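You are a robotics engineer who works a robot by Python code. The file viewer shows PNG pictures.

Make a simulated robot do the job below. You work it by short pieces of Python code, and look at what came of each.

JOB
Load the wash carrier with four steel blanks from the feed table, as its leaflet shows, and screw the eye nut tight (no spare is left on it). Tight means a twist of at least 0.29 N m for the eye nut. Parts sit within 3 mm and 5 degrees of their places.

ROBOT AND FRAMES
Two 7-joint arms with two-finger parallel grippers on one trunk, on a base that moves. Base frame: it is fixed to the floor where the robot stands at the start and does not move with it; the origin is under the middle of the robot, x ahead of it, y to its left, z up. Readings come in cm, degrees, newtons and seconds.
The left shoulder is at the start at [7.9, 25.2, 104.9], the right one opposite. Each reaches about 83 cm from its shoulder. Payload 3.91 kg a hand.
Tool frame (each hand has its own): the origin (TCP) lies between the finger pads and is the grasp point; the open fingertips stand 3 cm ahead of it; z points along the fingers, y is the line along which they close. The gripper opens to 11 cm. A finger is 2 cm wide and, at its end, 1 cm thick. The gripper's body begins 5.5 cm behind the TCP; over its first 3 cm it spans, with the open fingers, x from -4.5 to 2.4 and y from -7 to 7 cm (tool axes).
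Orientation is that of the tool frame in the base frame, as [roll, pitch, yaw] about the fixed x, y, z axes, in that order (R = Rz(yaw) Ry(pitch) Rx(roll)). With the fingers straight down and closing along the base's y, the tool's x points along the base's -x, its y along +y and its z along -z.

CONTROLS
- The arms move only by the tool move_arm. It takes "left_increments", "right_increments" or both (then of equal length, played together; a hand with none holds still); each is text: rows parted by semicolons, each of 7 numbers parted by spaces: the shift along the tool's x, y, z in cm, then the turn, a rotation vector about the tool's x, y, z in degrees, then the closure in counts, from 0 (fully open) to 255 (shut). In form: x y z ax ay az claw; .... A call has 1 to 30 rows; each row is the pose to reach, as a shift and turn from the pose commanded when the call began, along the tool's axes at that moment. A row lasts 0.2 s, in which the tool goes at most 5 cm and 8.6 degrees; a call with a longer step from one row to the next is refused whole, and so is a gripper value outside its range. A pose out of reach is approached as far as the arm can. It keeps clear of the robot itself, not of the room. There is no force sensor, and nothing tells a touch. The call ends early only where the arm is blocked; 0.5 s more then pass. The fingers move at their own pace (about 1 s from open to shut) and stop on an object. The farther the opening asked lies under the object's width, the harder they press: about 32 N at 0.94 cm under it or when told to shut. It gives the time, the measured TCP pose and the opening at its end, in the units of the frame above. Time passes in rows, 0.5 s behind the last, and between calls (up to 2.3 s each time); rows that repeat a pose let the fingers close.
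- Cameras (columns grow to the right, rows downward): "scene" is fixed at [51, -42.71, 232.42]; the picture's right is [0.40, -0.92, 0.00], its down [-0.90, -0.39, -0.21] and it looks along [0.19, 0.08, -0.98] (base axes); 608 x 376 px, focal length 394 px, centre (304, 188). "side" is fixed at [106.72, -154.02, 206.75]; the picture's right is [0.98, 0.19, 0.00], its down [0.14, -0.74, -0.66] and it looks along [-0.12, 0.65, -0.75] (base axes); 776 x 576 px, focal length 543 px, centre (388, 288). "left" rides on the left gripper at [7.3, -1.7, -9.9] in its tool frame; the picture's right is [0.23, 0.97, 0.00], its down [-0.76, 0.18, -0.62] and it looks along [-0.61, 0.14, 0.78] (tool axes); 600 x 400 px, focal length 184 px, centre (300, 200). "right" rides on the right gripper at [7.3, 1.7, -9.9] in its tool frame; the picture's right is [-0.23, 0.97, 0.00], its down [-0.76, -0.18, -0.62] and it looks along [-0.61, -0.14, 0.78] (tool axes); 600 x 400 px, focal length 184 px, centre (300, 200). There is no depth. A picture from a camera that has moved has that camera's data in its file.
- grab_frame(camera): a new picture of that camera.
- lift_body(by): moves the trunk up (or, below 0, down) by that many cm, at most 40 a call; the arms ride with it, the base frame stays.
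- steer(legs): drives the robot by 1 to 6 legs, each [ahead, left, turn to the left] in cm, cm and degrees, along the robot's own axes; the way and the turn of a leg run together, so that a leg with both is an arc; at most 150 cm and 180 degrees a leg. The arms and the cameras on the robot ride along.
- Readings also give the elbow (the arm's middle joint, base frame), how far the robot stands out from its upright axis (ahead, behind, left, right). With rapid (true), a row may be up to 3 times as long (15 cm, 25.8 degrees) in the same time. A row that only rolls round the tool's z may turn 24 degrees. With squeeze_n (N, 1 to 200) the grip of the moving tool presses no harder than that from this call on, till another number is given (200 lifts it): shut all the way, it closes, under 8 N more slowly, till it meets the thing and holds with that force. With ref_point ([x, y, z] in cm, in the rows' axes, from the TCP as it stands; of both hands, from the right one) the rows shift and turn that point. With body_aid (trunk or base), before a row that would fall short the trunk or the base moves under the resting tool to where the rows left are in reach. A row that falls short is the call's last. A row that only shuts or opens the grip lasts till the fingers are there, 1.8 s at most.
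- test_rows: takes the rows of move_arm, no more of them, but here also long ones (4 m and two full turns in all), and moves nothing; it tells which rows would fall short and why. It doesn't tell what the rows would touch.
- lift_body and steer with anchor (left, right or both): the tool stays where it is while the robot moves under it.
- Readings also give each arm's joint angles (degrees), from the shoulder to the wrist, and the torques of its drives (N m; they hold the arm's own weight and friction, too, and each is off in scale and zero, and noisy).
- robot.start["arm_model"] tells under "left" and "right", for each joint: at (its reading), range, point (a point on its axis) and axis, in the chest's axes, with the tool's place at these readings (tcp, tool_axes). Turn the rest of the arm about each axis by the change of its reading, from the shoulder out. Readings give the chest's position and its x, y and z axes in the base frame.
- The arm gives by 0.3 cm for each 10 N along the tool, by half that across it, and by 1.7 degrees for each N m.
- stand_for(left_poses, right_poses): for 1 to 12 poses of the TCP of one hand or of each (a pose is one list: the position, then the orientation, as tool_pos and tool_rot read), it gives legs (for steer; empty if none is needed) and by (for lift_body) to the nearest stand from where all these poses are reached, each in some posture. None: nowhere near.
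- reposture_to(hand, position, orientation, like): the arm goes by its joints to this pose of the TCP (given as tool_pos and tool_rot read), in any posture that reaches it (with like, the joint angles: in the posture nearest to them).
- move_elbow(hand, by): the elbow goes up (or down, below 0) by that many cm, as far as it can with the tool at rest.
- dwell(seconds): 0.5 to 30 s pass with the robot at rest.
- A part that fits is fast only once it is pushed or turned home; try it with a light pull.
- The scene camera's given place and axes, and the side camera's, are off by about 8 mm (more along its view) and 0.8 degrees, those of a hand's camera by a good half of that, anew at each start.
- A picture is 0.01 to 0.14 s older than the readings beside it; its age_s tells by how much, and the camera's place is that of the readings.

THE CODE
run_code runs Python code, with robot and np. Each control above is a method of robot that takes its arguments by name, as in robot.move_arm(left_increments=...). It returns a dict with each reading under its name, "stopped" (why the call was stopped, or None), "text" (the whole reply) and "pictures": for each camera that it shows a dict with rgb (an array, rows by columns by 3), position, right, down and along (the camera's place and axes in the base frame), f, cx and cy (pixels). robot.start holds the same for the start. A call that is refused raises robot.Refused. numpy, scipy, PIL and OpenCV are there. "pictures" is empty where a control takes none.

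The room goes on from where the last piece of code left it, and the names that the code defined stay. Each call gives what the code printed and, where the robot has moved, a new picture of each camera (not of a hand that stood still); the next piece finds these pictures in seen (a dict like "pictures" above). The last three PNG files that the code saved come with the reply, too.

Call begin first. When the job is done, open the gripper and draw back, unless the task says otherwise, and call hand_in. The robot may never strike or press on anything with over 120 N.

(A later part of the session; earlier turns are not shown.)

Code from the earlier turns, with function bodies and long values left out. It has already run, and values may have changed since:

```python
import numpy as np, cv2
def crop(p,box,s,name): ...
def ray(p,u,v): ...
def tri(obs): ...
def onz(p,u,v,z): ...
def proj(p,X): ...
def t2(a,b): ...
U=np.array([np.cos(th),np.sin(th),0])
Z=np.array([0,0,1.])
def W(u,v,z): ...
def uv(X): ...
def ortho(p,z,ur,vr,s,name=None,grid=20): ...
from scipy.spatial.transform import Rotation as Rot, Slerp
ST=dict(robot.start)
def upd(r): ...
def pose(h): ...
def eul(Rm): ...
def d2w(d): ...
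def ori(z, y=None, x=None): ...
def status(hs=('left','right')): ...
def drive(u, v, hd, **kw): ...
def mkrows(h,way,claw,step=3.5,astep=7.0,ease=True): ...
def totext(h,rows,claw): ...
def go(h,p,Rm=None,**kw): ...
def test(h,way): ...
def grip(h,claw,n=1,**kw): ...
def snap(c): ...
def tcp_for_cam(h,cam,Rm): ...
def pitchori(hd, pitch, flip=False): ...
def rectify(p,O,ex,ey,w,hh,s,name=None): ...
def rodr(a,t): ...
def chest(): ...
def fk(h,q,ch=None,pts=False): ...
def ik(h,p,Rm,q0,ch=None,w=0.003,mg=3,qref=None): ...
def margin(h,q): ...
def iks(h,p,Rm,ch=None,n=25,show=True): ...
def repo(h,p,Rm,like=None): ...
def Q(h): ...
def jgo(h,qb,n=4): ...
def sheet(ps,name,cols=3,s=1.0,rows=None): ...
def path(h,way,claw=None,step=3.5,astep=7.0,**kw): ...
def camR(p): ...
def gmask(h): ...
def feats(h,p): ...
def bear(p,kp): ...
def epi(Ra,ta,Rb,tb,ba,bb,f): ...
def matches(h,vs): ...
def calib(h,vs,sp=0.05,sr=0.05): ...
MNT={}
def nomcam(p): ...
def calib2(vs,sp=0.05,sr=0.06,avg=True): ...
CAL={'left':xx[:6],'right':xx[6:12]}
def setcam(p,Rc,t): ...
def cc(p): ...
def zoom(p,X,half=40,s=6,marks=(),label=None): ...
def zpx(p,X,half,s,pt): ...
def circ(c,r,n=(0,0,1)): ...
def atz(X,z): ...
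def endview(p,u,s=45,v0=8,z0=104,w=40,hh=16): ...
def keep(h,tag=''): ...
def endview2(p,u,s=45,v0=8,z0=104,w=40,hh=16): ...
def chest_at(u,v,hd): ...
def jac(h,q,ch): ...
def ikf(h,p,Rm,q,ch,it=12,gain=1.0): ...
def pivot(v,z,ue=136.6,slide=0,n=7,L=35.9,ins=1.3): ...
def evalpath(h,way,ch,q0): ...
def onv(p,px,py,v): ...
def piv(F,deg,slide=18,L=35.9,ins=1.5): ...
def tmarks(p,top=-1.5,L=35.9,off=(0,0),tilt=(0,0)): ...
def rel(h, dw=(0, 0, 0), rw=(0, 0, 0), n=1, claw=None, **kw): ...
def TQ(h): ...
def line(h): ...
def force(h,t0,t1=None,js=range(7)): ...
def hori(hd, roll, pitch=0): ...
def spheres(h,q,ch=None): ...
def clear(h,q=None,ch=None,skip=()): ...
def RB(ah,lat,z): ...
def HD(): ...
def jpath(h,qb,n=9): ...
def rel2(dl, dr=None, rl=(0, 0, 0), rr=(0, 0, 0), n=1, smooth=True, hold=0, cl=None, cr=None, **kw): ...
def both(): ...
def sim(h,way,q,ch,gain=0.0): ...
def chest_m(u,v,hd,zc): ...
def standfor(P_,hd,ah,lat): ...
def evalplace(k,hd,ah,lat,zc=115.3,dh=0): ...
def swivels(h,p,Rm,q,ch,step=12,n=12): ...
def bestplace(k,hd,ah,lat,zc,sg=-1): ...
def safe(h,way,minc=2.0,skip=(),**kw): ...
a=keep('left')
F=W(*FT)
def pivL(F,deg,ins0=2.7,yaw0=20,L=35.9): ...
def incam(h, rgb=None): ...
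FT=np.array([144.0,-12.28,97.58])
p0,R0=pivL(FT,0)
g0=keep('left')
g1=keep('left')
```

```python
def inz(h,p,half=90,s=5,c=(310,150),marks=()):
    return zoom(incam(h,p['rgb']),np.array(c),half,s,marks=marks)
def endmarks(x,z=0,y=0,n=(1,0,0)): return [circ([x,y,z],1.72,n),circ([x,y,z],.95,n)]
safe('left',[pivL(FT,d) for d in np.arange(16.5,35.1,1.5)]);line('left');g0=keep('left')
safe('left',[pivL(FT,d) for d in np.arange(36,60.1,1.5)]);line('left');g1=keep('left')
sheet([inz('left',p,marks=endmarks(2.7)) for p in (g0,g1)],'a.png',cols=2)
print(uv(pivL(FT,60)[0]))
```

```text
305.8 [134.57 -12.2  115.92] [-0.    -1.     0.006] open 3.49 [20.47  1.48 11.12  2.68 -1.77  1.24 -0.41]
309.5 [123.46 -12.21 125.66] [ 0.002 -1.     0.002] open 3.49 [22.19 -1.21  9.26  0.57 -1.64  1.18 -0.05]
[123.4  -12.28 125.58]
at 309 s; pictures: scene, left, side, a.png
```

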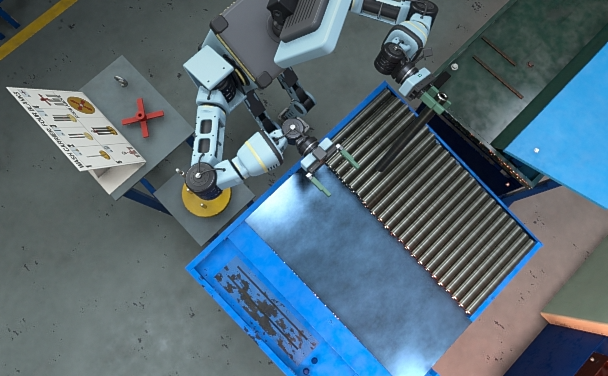

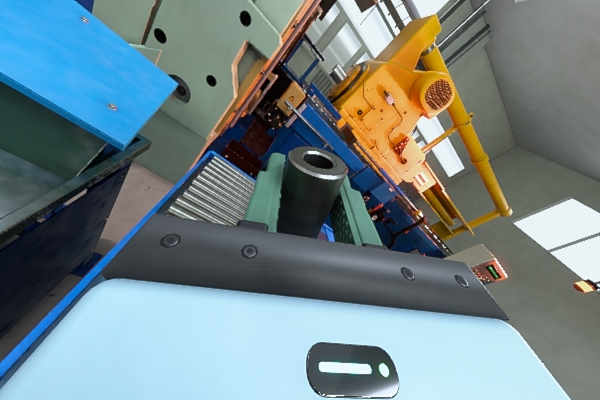

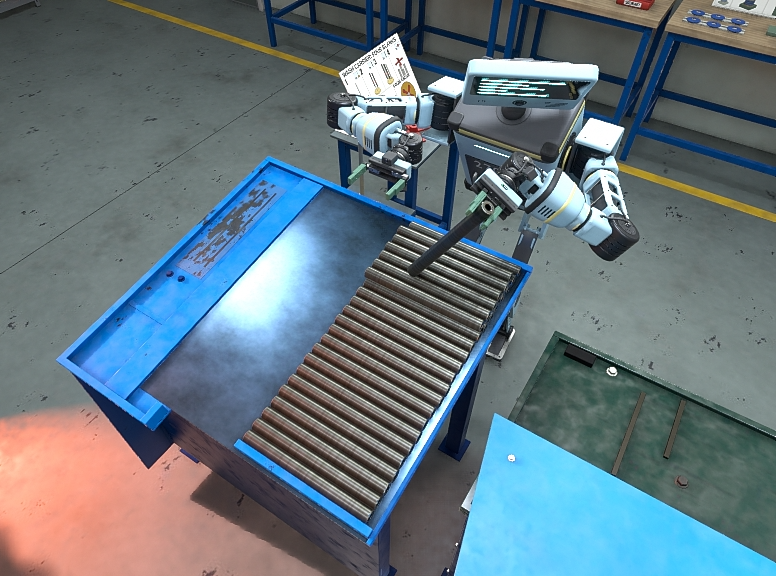

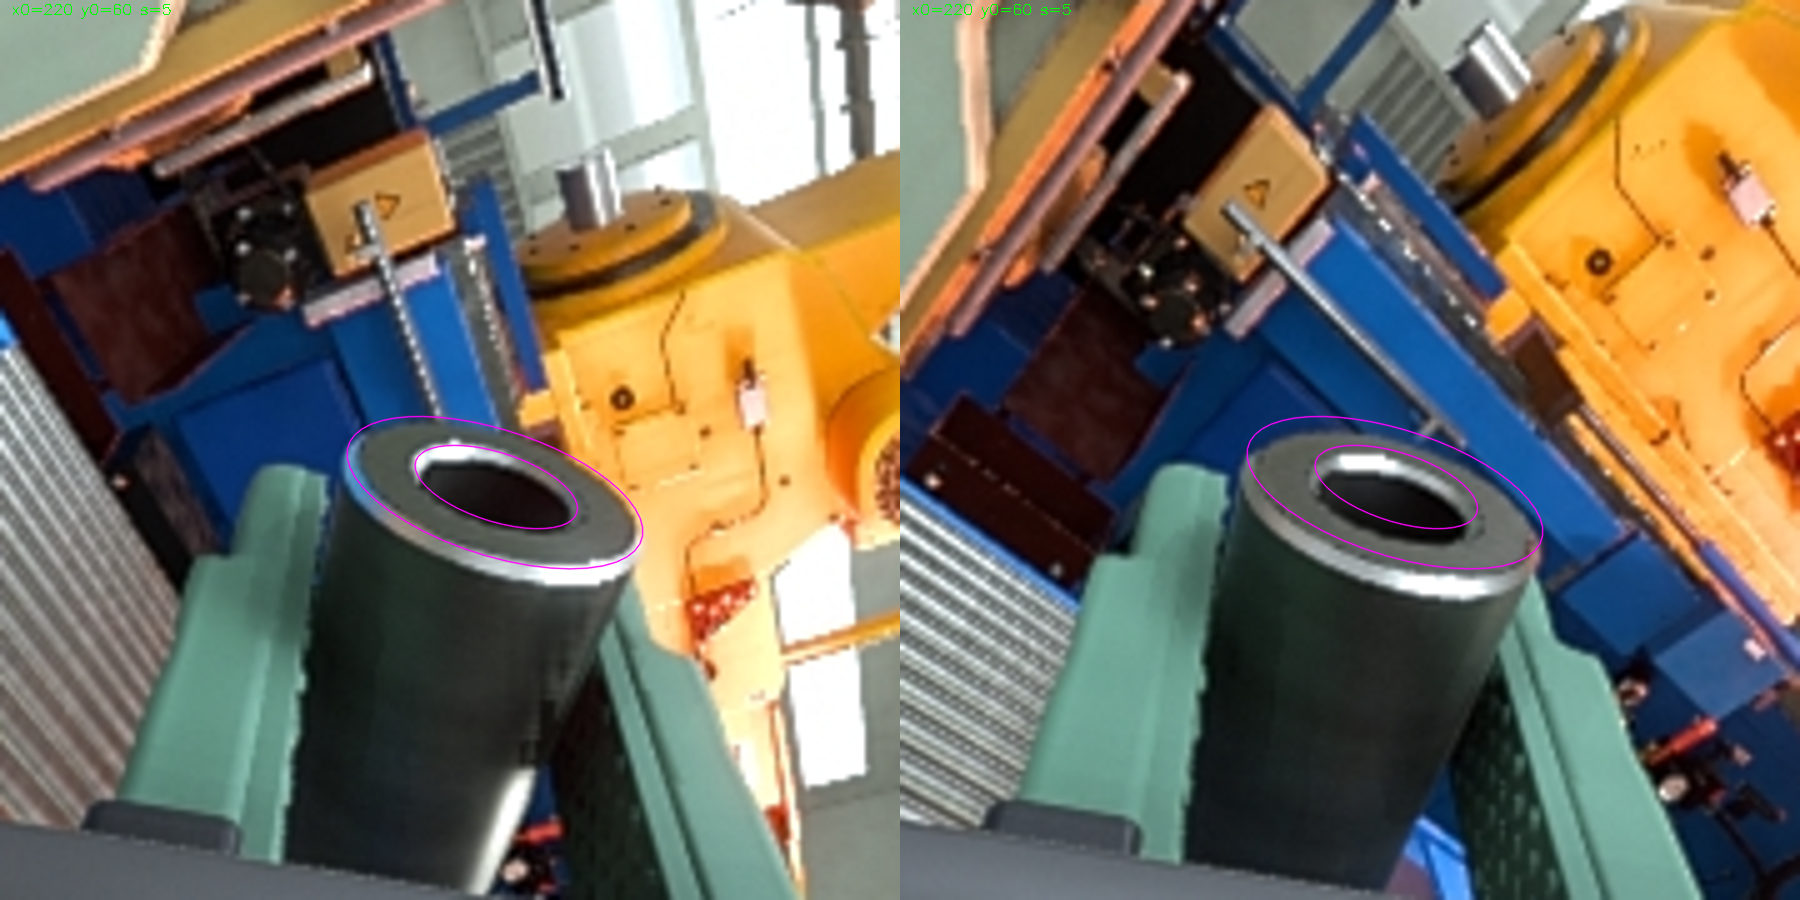

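```python
safe('left',[pivL(FT,d) for d in np.arange(61.5,90.1,1.5)]);line('left');g0=keep('left')
sd=snap('side');sc=snap('scene')
c0=W(106.6,-12.28,96.3)
sheet([inz('left',g0,half=60,s=8,marks=endmarks(2.7)),zoom(sd,c0+10*Z,60,8,marks=[circ(c0,1.74),circ(c0+35.9*Z,1.74)])],'a.png',cols=2)
status()
```

```text
313.9 [106.46 -12.19 129.53] [-0.002 -1.    -0.   ] open 3.49 [16.51  2.81  6.17 -1.47 -0.1  -0.35 -0.35]
t 313.9 robot uv [109.63  49.93] head_uv -89.5 trunk [-37.6, 13.9] out [65.2, 30.0, 32.0, 56.1] chest [109.64  44.92 111.98]
left p [106.46 -12.19 129.53] x [-0. -0.  1.] y [-1.     0.002 -0.   ] z [-0.002 -1.    -0.   ] open 3.49 
   q [133.0, 5.8, -74.2, 89.3, 15.2, -87.3, -107.0] tq [16.51, 2.81, 6.17, -1.47, -0.1, -0.35, -0.35] elbow [135.4   10.87 119.85]
right p [ 90.01  -6.16 116.23] x [-0.001  0.002 -1.   ] y [ 1.     0.003 -0.001] z [ 0.003 -1.    -0.002] open 11.01 
   q [128.2, 52.2, -89.5, 133.0, 9.9, -81.2, 88.0] tq [19.16, -1.26, 7.93, -2.81, -0.78, 0.1, -0.07] elbow [ 60.19  20.39 114.88]
at 314 s; pictures: scene, left, side, a.png
```

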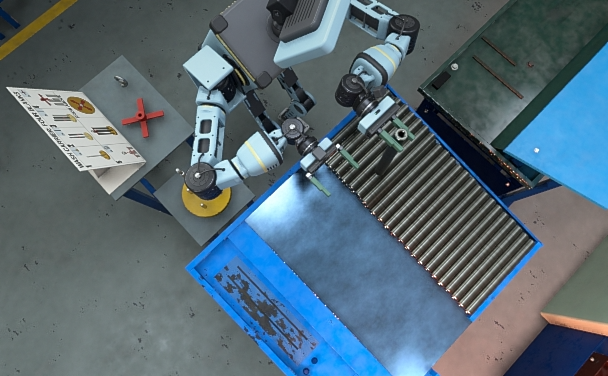

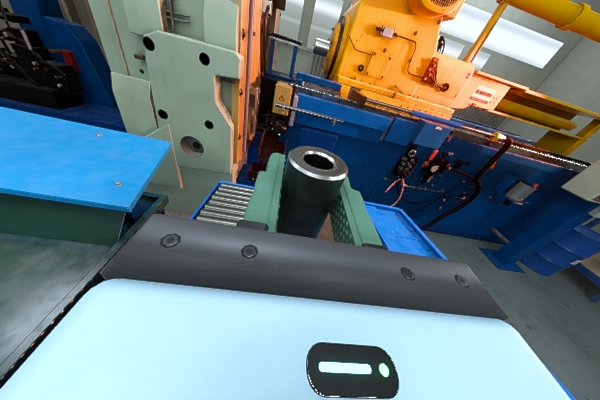

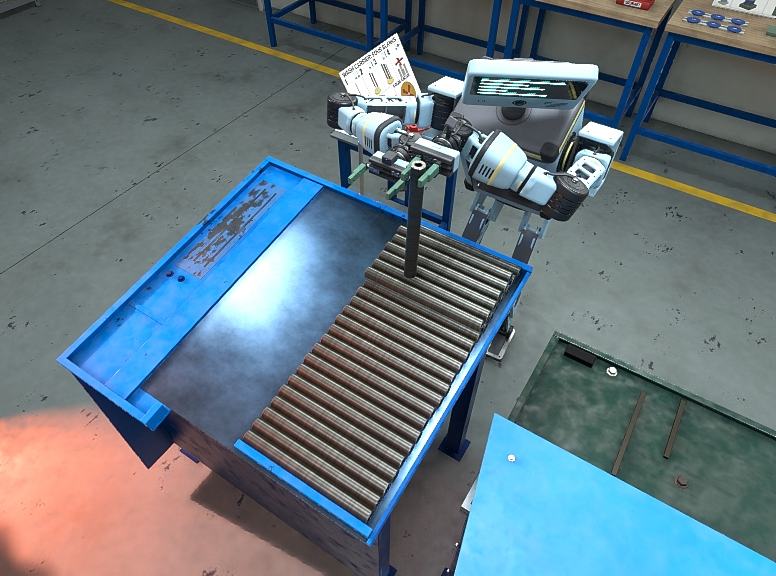

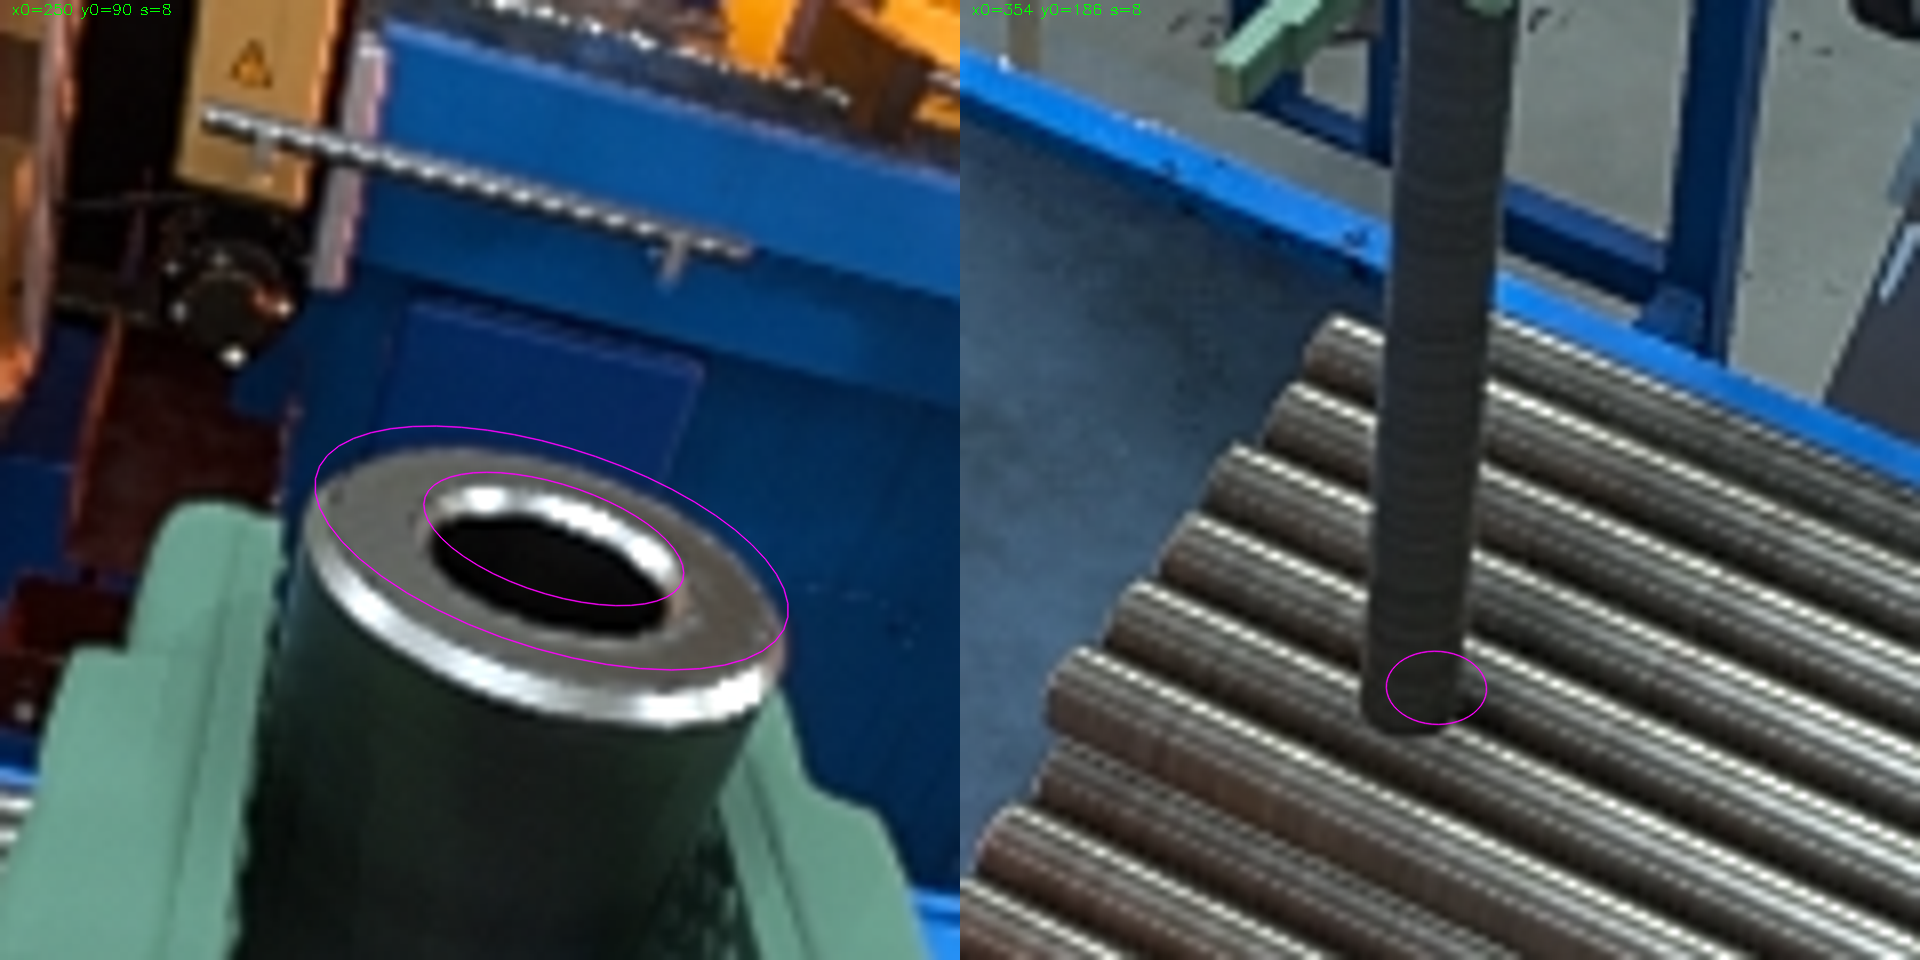

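```python
rel('left',(0,0,-2.9),n=8);line('left')
safe('right',[(W(98,-2,112),hori(270,180)),(W(106.5,-4,109.7),hori(270,180))],claw=60,step=2.5)
line('right');print(clear('right'))
b=keep('right');g0=keep('left')
c0=W(106.5,-12.25,96.1)
sheet([inz('left',g0,half=90,s=5,marks=endmarks(5.4)),zoom(b,c0+12*Z,90,5,marks=[circ(c0+z*Z,1.74) for z in (0,5,10,15,20)])],'a.png',cols=2)
```

```text
316.0 [106.35 -12.16 126.91] [-0.002 -1.     0.002] open 3.49 [13.57  1.05  4.7  -1.83  0.7  -0.52 -0.26]
318.1 [106.62  -4.14 109.53] [-0.005 -1.     0.   ] open 8.43 [ 2.139e+01 -2.400e-01  8.540e+00 -9.900e-01 -6.900e-01 -2.000e-02
 -4.000e-02]
[(3.4, 'cam', 'row2'), (4.3, 'cam', 'row1')]
at 318 s; pictures: scene, right, left, side, a.png
```

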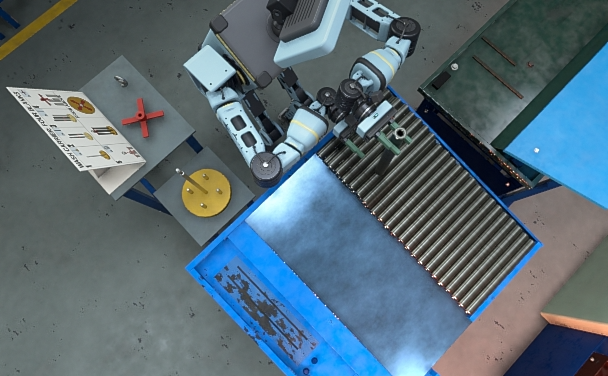

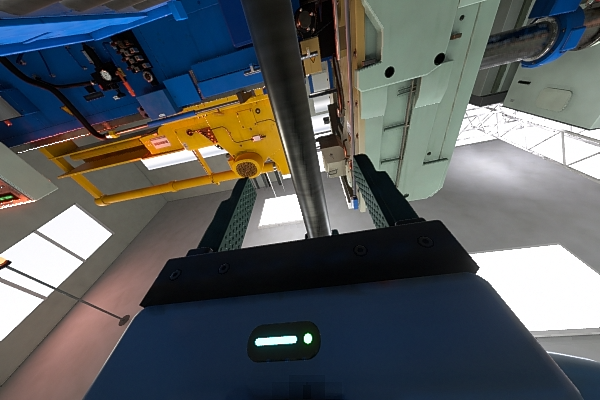

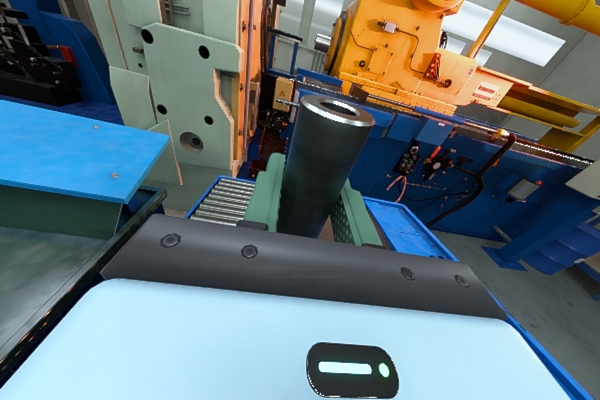

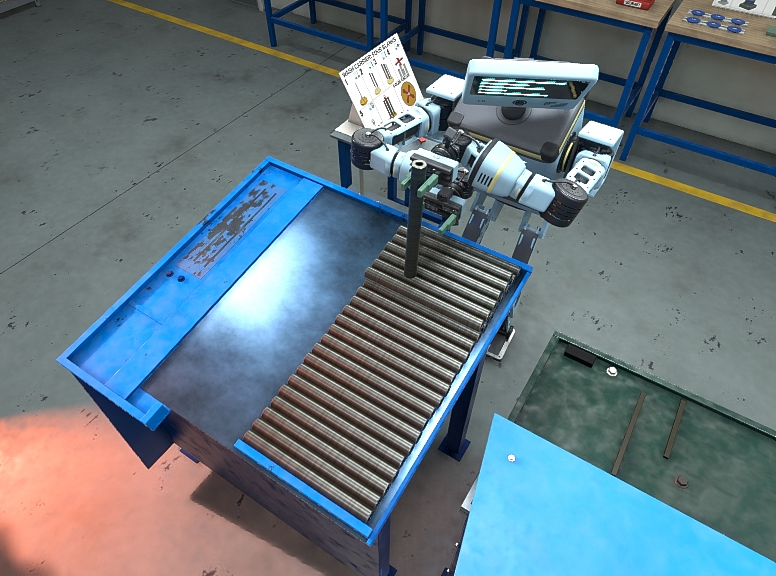

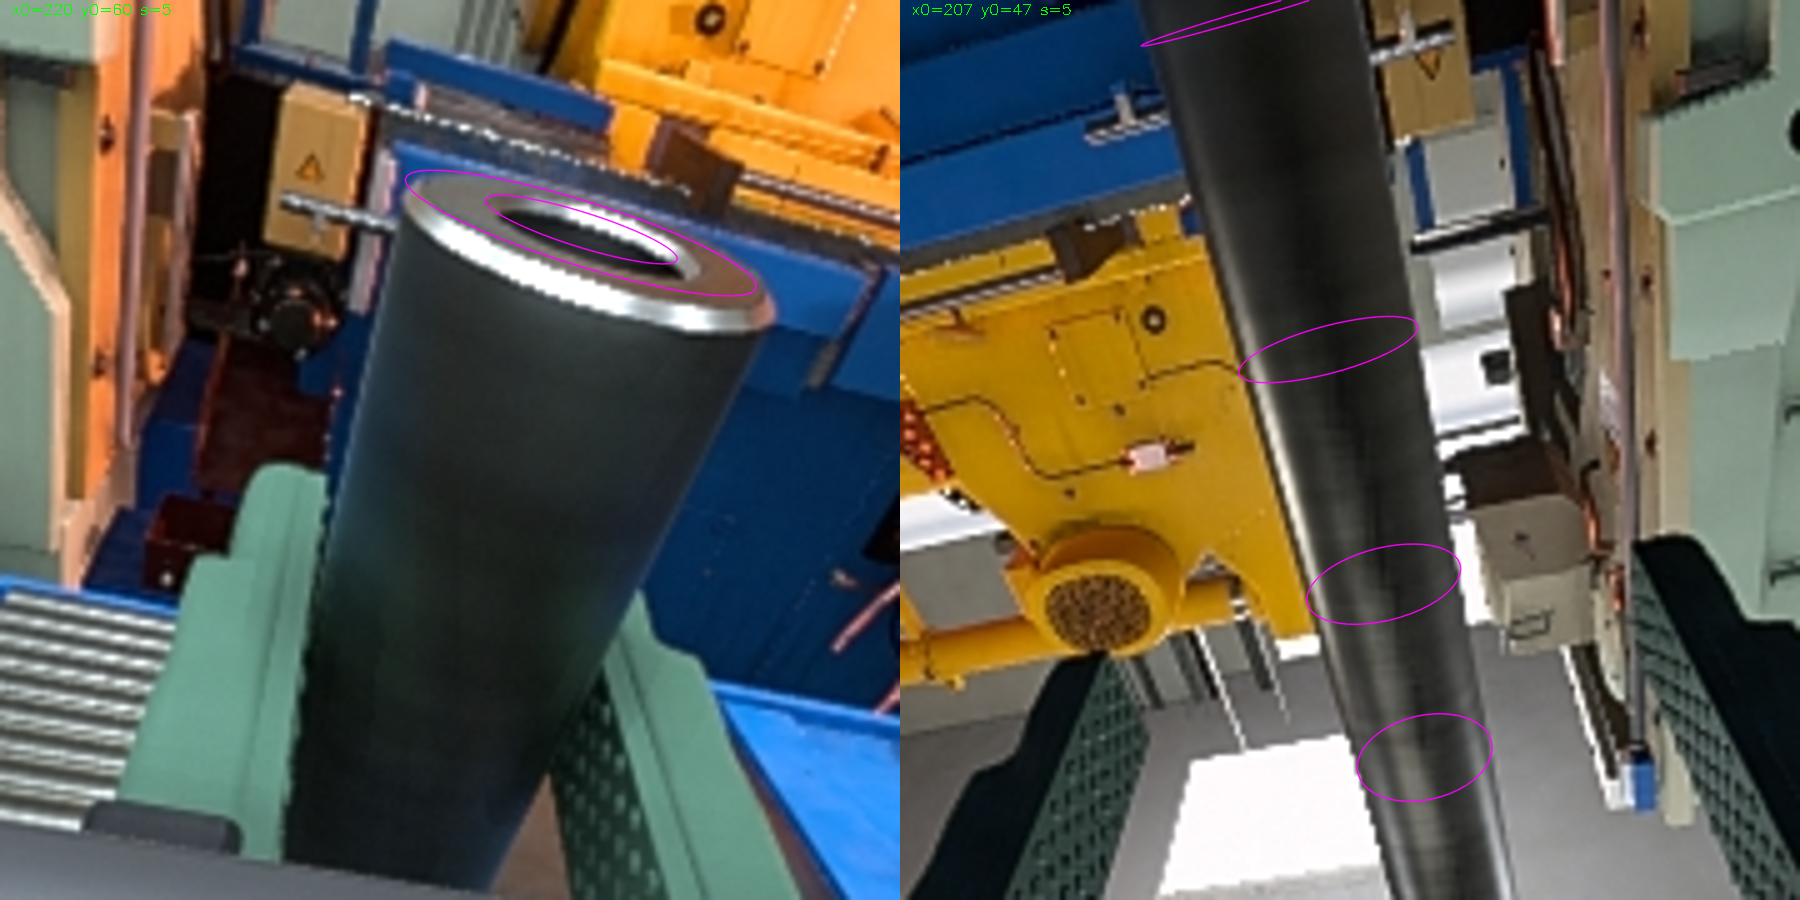

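```python
safe('right',[(W(106.5,-12.25,109.8),hori(270,180))],minc=0.8,step=1.5)
rel2((0,0,0));both();TL0,TR0=TQ('left'),TQ('right')
grip('right',255,n=3);both();print(TQ('left'),TQ('right'))
fw=np.array([0,-1.,0])
for a in (5,5,5):
    rel2((0,0,0),rl=fw*a,rr=-fw*a,n=3);both()
    if abs(TQ('left')[6])>3 or abs(TQ('right')[6])>3: break
status()
```

```text
320.1 L [106.37 -12.19 126.61] R [106.33 -12.33 109.84] d [ 0.04  0.14 16.77] open 3.49 8.43 tq7 -0.32 -0.09 chest z 112.01
321.5 L [106.37 -12.2  126.61] R [106.5  -12.22 109.87] d [-0.13  0.02 16.74] open 3.49 3.46 tq7 -0.33 -0.09 chest z 112.01
[17.12  1.58  6.46 -1.39 -0.14 -0.06 -0.33] [24.92 -1.09  9.7  -1.62 -0.96  0.21 -0.09]
322.4 L [106.49 -12.29 126.6 ] R [106.38 -12.33 109.86] d [ 0.11  0.04 16.74] open 3.62 3.63 tq7 -0.86 -0.86 chest z 112.01
323.3 L [106.48 -12.21 126.48] R [106.37 -12.37 109.85] d [ 0.11  0.16 16.63] open 3.86 3.8 tq7 -1.05 -0.91 chest z 112.0
324.4 L [106.48 -12.36 126.4 ] R [106.53 -12.26 109.73] d [-0.05 -0.1  16.67] open 4.1 4.01 tq7 -1.11 -0.95 chest z 111.7
t 324.4 robot uv [109.63  49.95] head_uv -89.5 trunk [-37.6, 13.9] out [65.3, 30.1, 32.6, 39.8] chest [109.56  44.72 111.7 ]
left p [106.48 -12.36 126.4 ] x [-0.242  0.002  0.97 ] y [-0.97   0.005 -0.242] z [-0.005 -1.     0.   ] open 4.1 
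   q [134.9, 7.7, -80.8, 92.3, 16.7, -86.8, -114.2] tq [20.59, 2.27, 8.28, -1.71, -1.27, 0.11, -1.11] elbow [136.69  11.08 120.17]
right p [106.53 -12.26 109.73] x [-0.227  0.004 -0.974] y [ 0.974  0.007 -0.227] z [ 0.006 -1.    -0.006] open 4.01 
   q [126.2, 19.9, -98.8, 108.6, 4.1, -87.9, 85.0] tq [24.99, 0.42, 8.88, -2.54, -0.97, -0.38, -0.95] elbow [ 76.11  10.83 114.2 ]
at 324 s; pictures: scene, right, left, side
```

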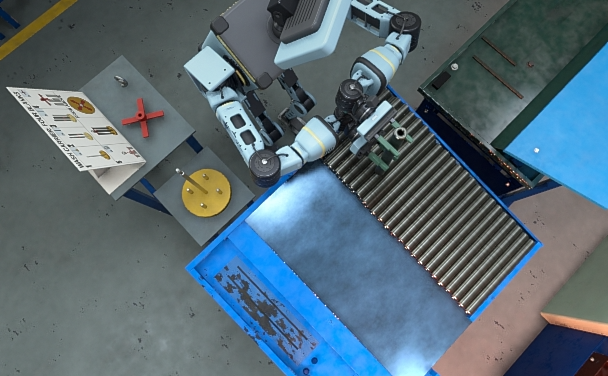

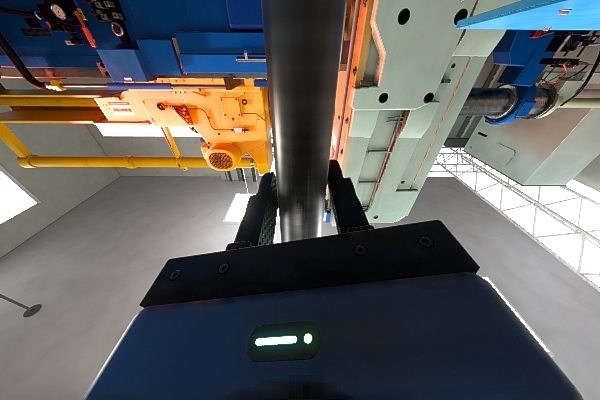

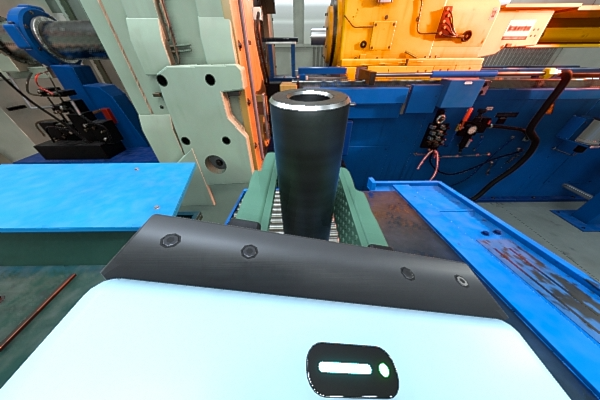

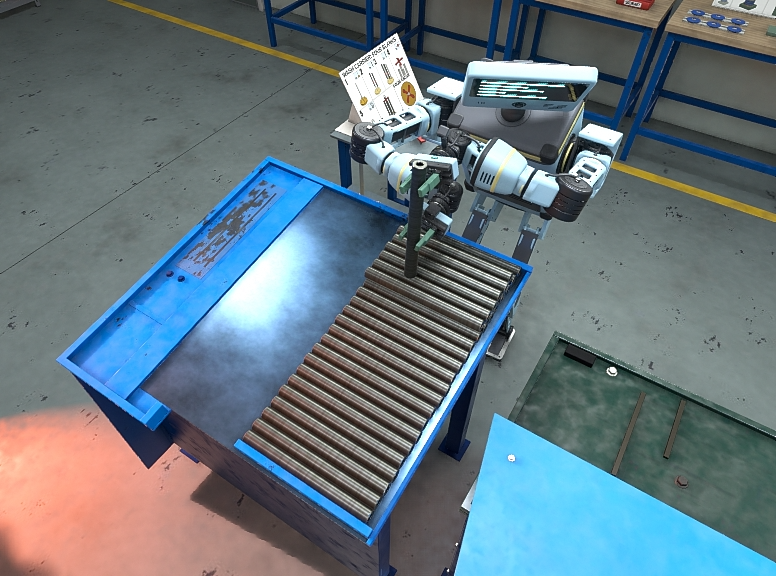

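```python
def skew():
    o=[]
    for h in('left','right'):
        y=pose(h)[1][:,1];o.append(round(float(np.degrees(np.arcsin(abs(y[2])))),1))
    return o
for a in (10,8,6,5,5):
    rel2((0,0,0),rl=fw*a,rr=-fw*a,n=5);both();print('   skew',skew())
    if abs(TQ('left')[6])>5 or abs(TQ('right')[6])>5: break
status()
```

```text
325.9 L [106.48 -12.36 126.57] R [106.47 -12.31 109.83] d [ 1.000e-02 -5.000e-02  1.674e+01] open 4.59 4.62 tq7 -1.48 -1.35 chest z 111.74
   skew [23.1, 22.7]
327.4 L [106.44 -12.36 126.55] R [106.45 -12.3  109.87] d [-1.000e-02 -6.000e-02  1.668e+01] open 5.24 5.16 tq7 -2.03 -1.64 chest z 112.24
   skew [30.9, 29.7]
328.9 L [106.56 -12.23 126.46] R [106.49 -12.26 109.78] d [ 0.07  0.03 16.68] open 5.74 5.63 tq7 -2.45 -2.09 chest z 112.23
   skew [36.1, 35.2]
330.5 L [106.42 -12.27 126.41] R [106.46 -12.27 109.78] d [-0.04  0.   16.63] open 6.26 6.13 tq7 -2.85 -2.42 chest z 112.23
   skew [40.4, 39.3]
331.9 L [106.44 -12.29 126.41] R [106.47 -12.28 109.83] d [-3.000e-02 -1.000e-02  1.658e+01] open 6.8 6.66 tq7 -3.34 -2.91 chest z 112.9
   skew [44.3, 43.3]
t 331.9 robot uv [109.63  49.93] head_uv -89.5 trunk [-37.9, 13.6] out [65.3, 29.7, 32.5, 39.3] chest [109.59  45.02 112.9 ]
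left p [106.44 -12.29 126.41] x [-0.698 -0.004  0.716] y [-0.716  0.008 -0.698] z [-0.004 -1.    -0.009] open 6.8 
   q [139.9, 8.2, -90.0, 92.5, 22.3, -84.3, -136.5] tq [18.75, 1.82, 4.6, -2.84, -0.97, -0.54, -3.34] elbow [137.05  12.42 124.45]
right p [106.47 -12.28 109.83] x [-0.686  0.    -0.728] y [ 0.728  0.007 -0.686] z [ 0.005 -1.    -0.005] open 6.66 
   q [130.3, 18.2, -107.0, 107.9, 6.8, -87.2, 62.6] tq [23.26, 0.26, 4.38, -4.28, -0.51, -1.19, -2.91] elbow [ 76.87  10.89 117.93]
at 332 s; pictures: scene, right, left, side
```

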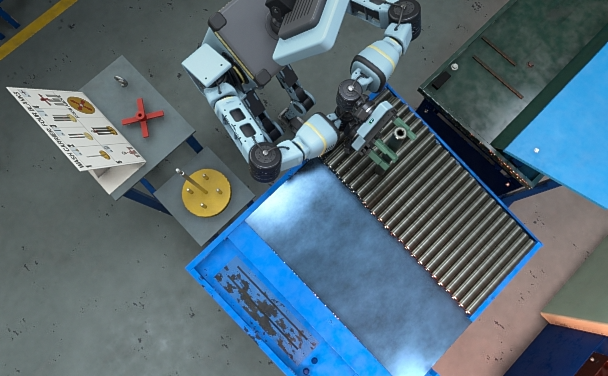

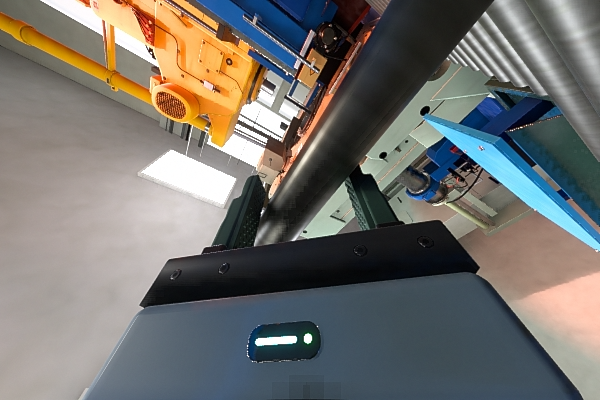

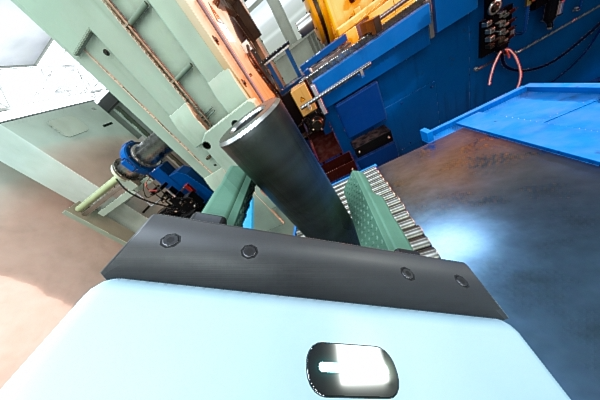

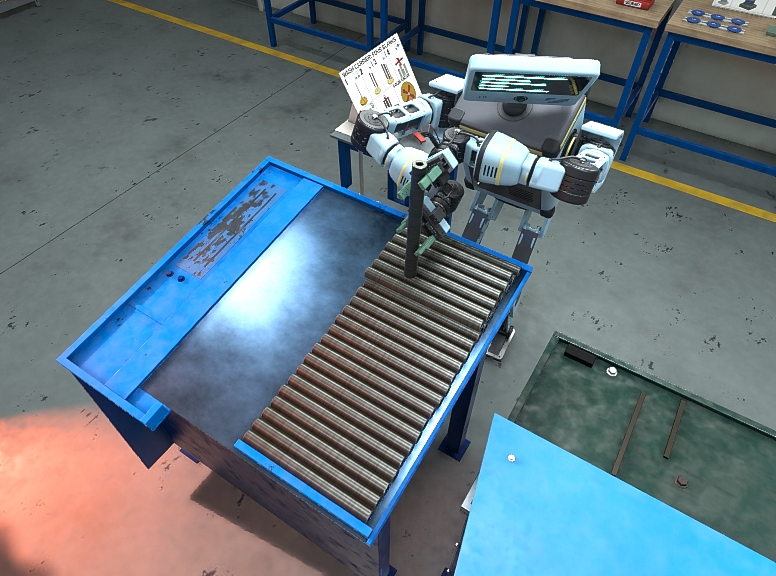

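```python
rel2((0,0,0),n=3);tl,tr=TQ('left'),TQ('right')
for i in range(3):
    rel2((0,0,-0.8),n=4);both();print('  F',force('left',tl),force('right',tr))
rel2((0,0,0),rl=fw*5,rr=-fw*5,n=5);both();print('   skew',skew(),clear('right'))
a,b=keep('left'),keep('right')
def cylmarks(c,d,ss,r=1.745): return [circ(np.array(c)+s*np.array(d),r,d) for s in ss]
c0=W(106.45,-12.28,96.1)
sheet([zoom(a,np.array([290,150]),120,4,marks=cylmarks(c0,Z,(35.9,32,28))),zoom(b,np.array([380,110]),120,4,marks=cylmarks(c0,Z,(0,3,6,9,12)))],'a.png',cols=2)
```

```text
333.9 L [106.6  -11.99 126.1 ] R [106.42 -12.04 109.58] d [ 0.18  0.05 16.52] open 6.9 6.74 tq7 -3.06 -2.53 chest z 113.13
  F [ 0.7 -2.2 -8.2] [ 0.1  1.  -8.4]
335.1 L [106.53 -12.17 125.52] R [106.44 -12.13 108.87] d [ 0.09 -0.04 16.65] open 6.91 6.75 tq7 -3.06 -2.5 chest z 113.13
  F [ 1.7 -0.8 -8.5] [-0.7 -1.2 -9.1]
336.3 L [106.54 -12.07 124.66] R [106.41 -12.1  108.16] d [ 0.13  0.03 16.5 ] open 6.9 6.74 tq7 -3.05 -2.47 chest z 113.13
  F [ 2.2 -2.9 -8.5] [-3.   3.5 -8.3]
338.1 L [106.58 -12.09 124.26] R [106.51 -12.16 107.91] d [ 0.07  0.07 16.35] open 7.48 7.3 tq7 -4.01 -3.3 chest z 112.78
   skew [48.2, 47.7] [(0.8, 'cam', 'row2'), (3.4, 'body', 'row2')]
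at 338 s; pictures: scene, right, left, side, a.png
```

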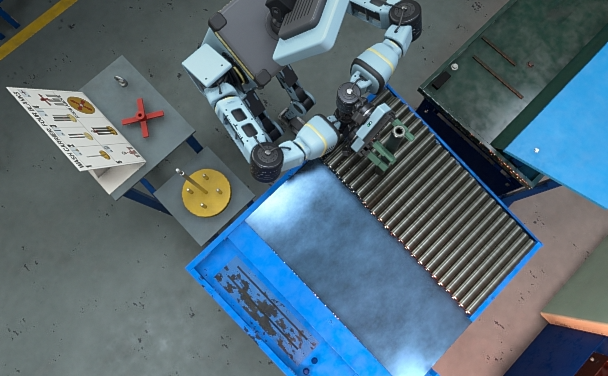

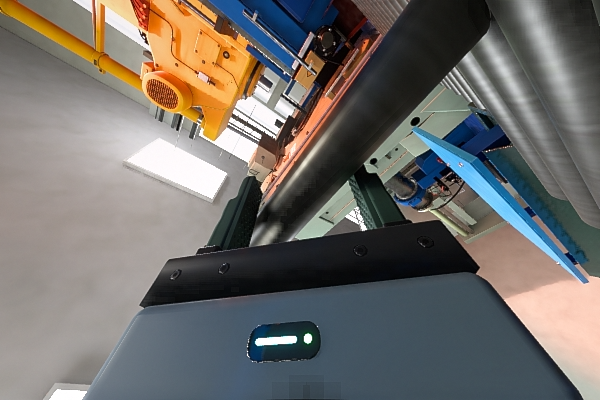

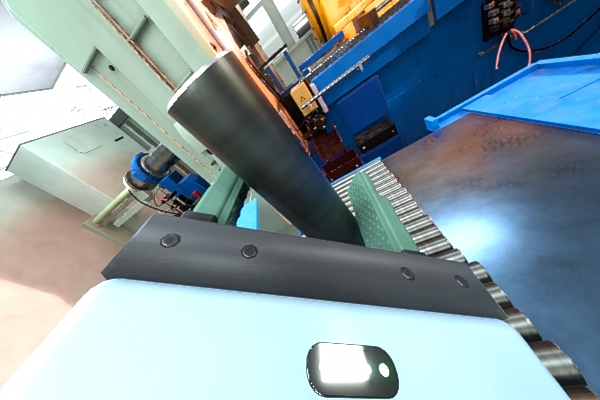

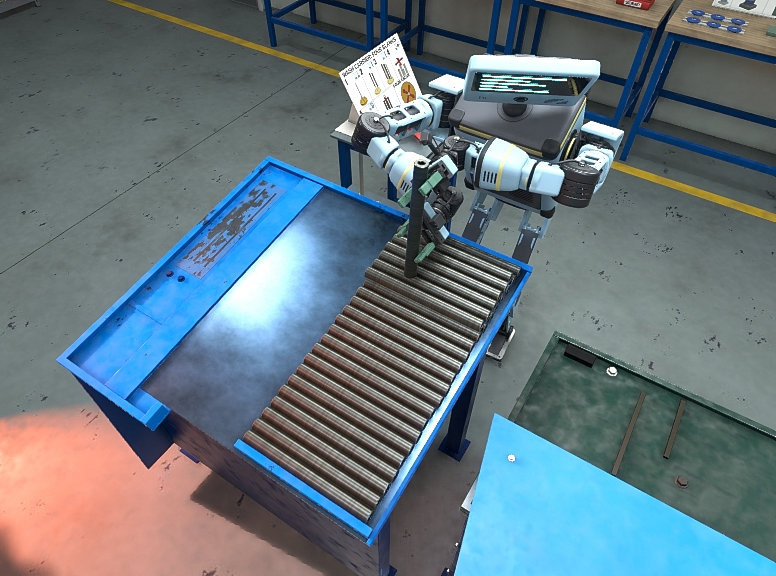

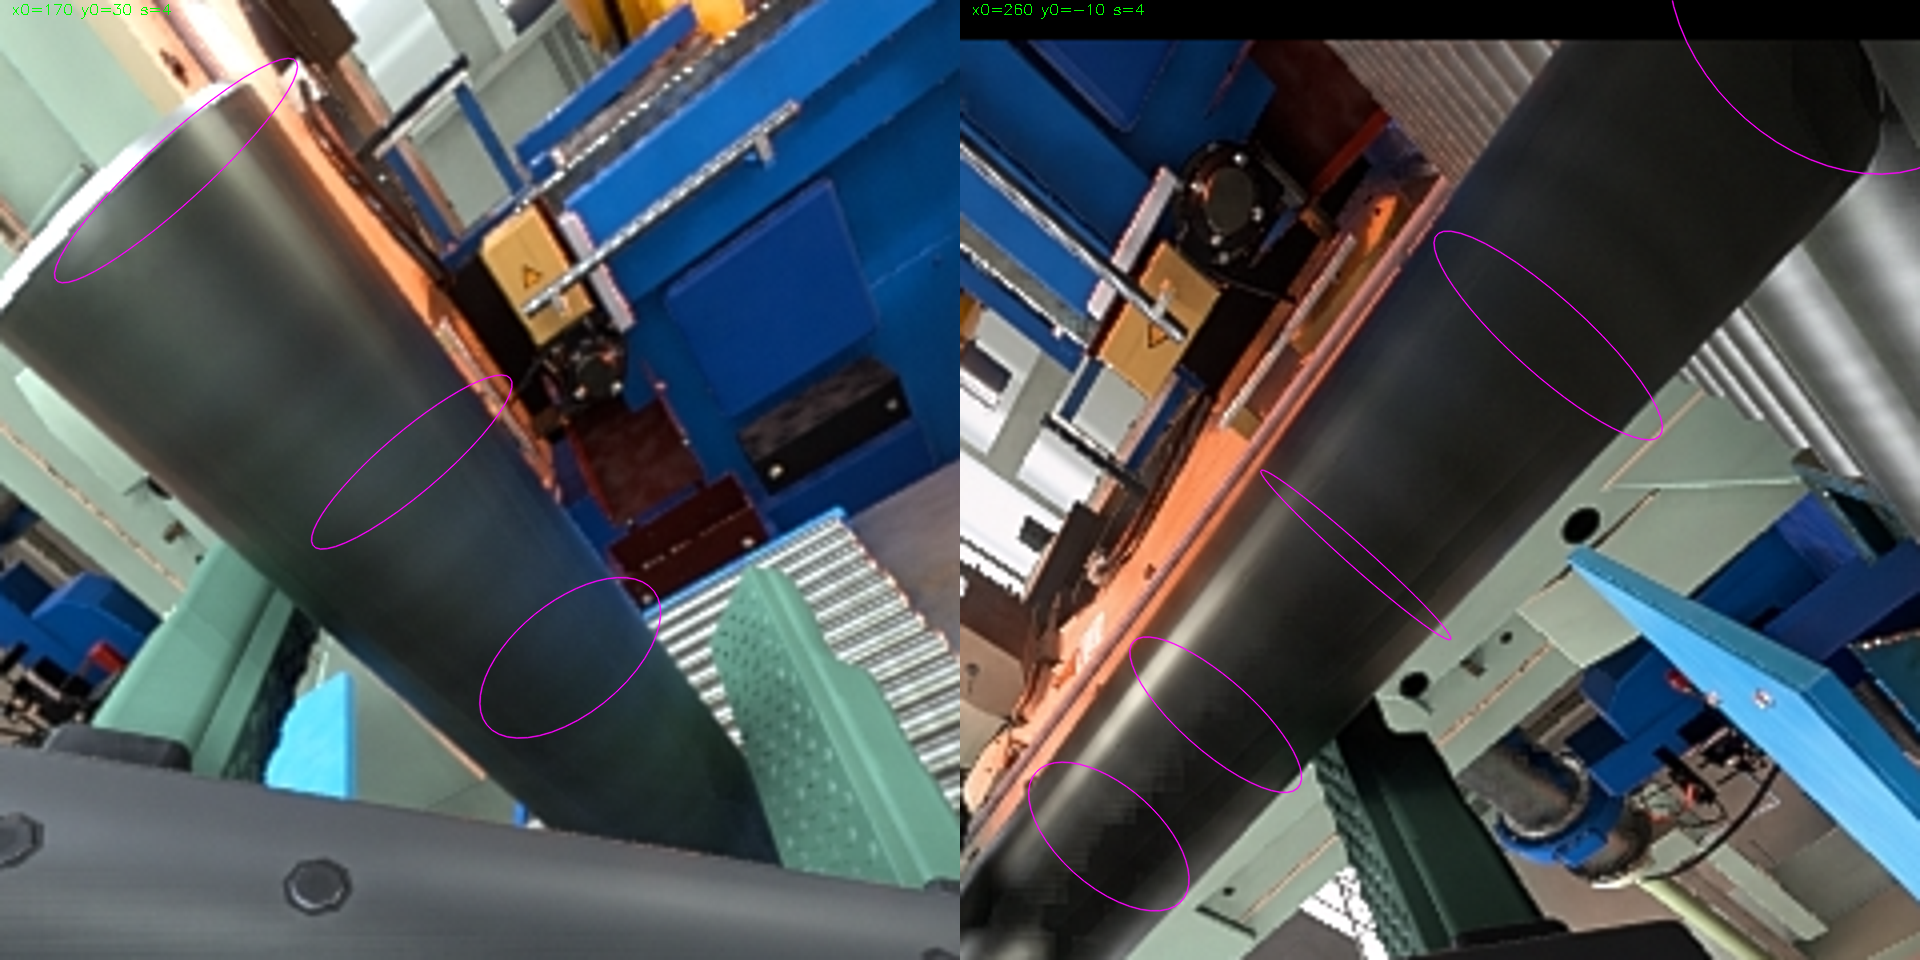

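```python
g0=(a,b)
rel2((0,0,0.75),n=4);both();print('  F',force('left',tl),force('right',tr));g1=(keep('left'),keep('right'))
rel2((0,0,1.0),n=5);both();print('  F',force('left',tl),force('right',tr));g2=(keep('left'),keep('right'))
upd(robot.dwell(seconds=5));both();g3=(keep('left'),keep('right'))
sheet([zoom(g[0],np.array([215,100]),60,4) for g in(g0,g1,g2,g3)]+[zoom(g[1],np.array([450,60]),60,4) for g in(g0,g1,g2,g3)],'a.png',cols=4)
```

```text
339.0 L [106.64 -12.5  124.45] R [106.34 -12.33 107.78] d [ 0.3  -0.17 16.67] open 7.63 7.3 tq7 -3.87 -3.05 chest z 112.65
  F [1.  1.7 7.3] [-4.4  1.8  9.1]
340.5 L [106.58 -12.51 125.59] R [106.39 -12.51 108.97] d [ 0.19  0.   16.62] open 7.64 7.34 tq7 -3.68 -2.99 chest z 112.66
  F [-0.2  2.8  9.3] [-1.   2.  11.8]
345.5 L [106.6  -12.49 125.59] R [106.44 -12.51 108.92] d [ 0.16  0.02 16.67] open 7.64 7.34 tq7 -3.66 -3.01 chest z 112.66
at 345 s; pictures: scene, right, left, side, a.png
```

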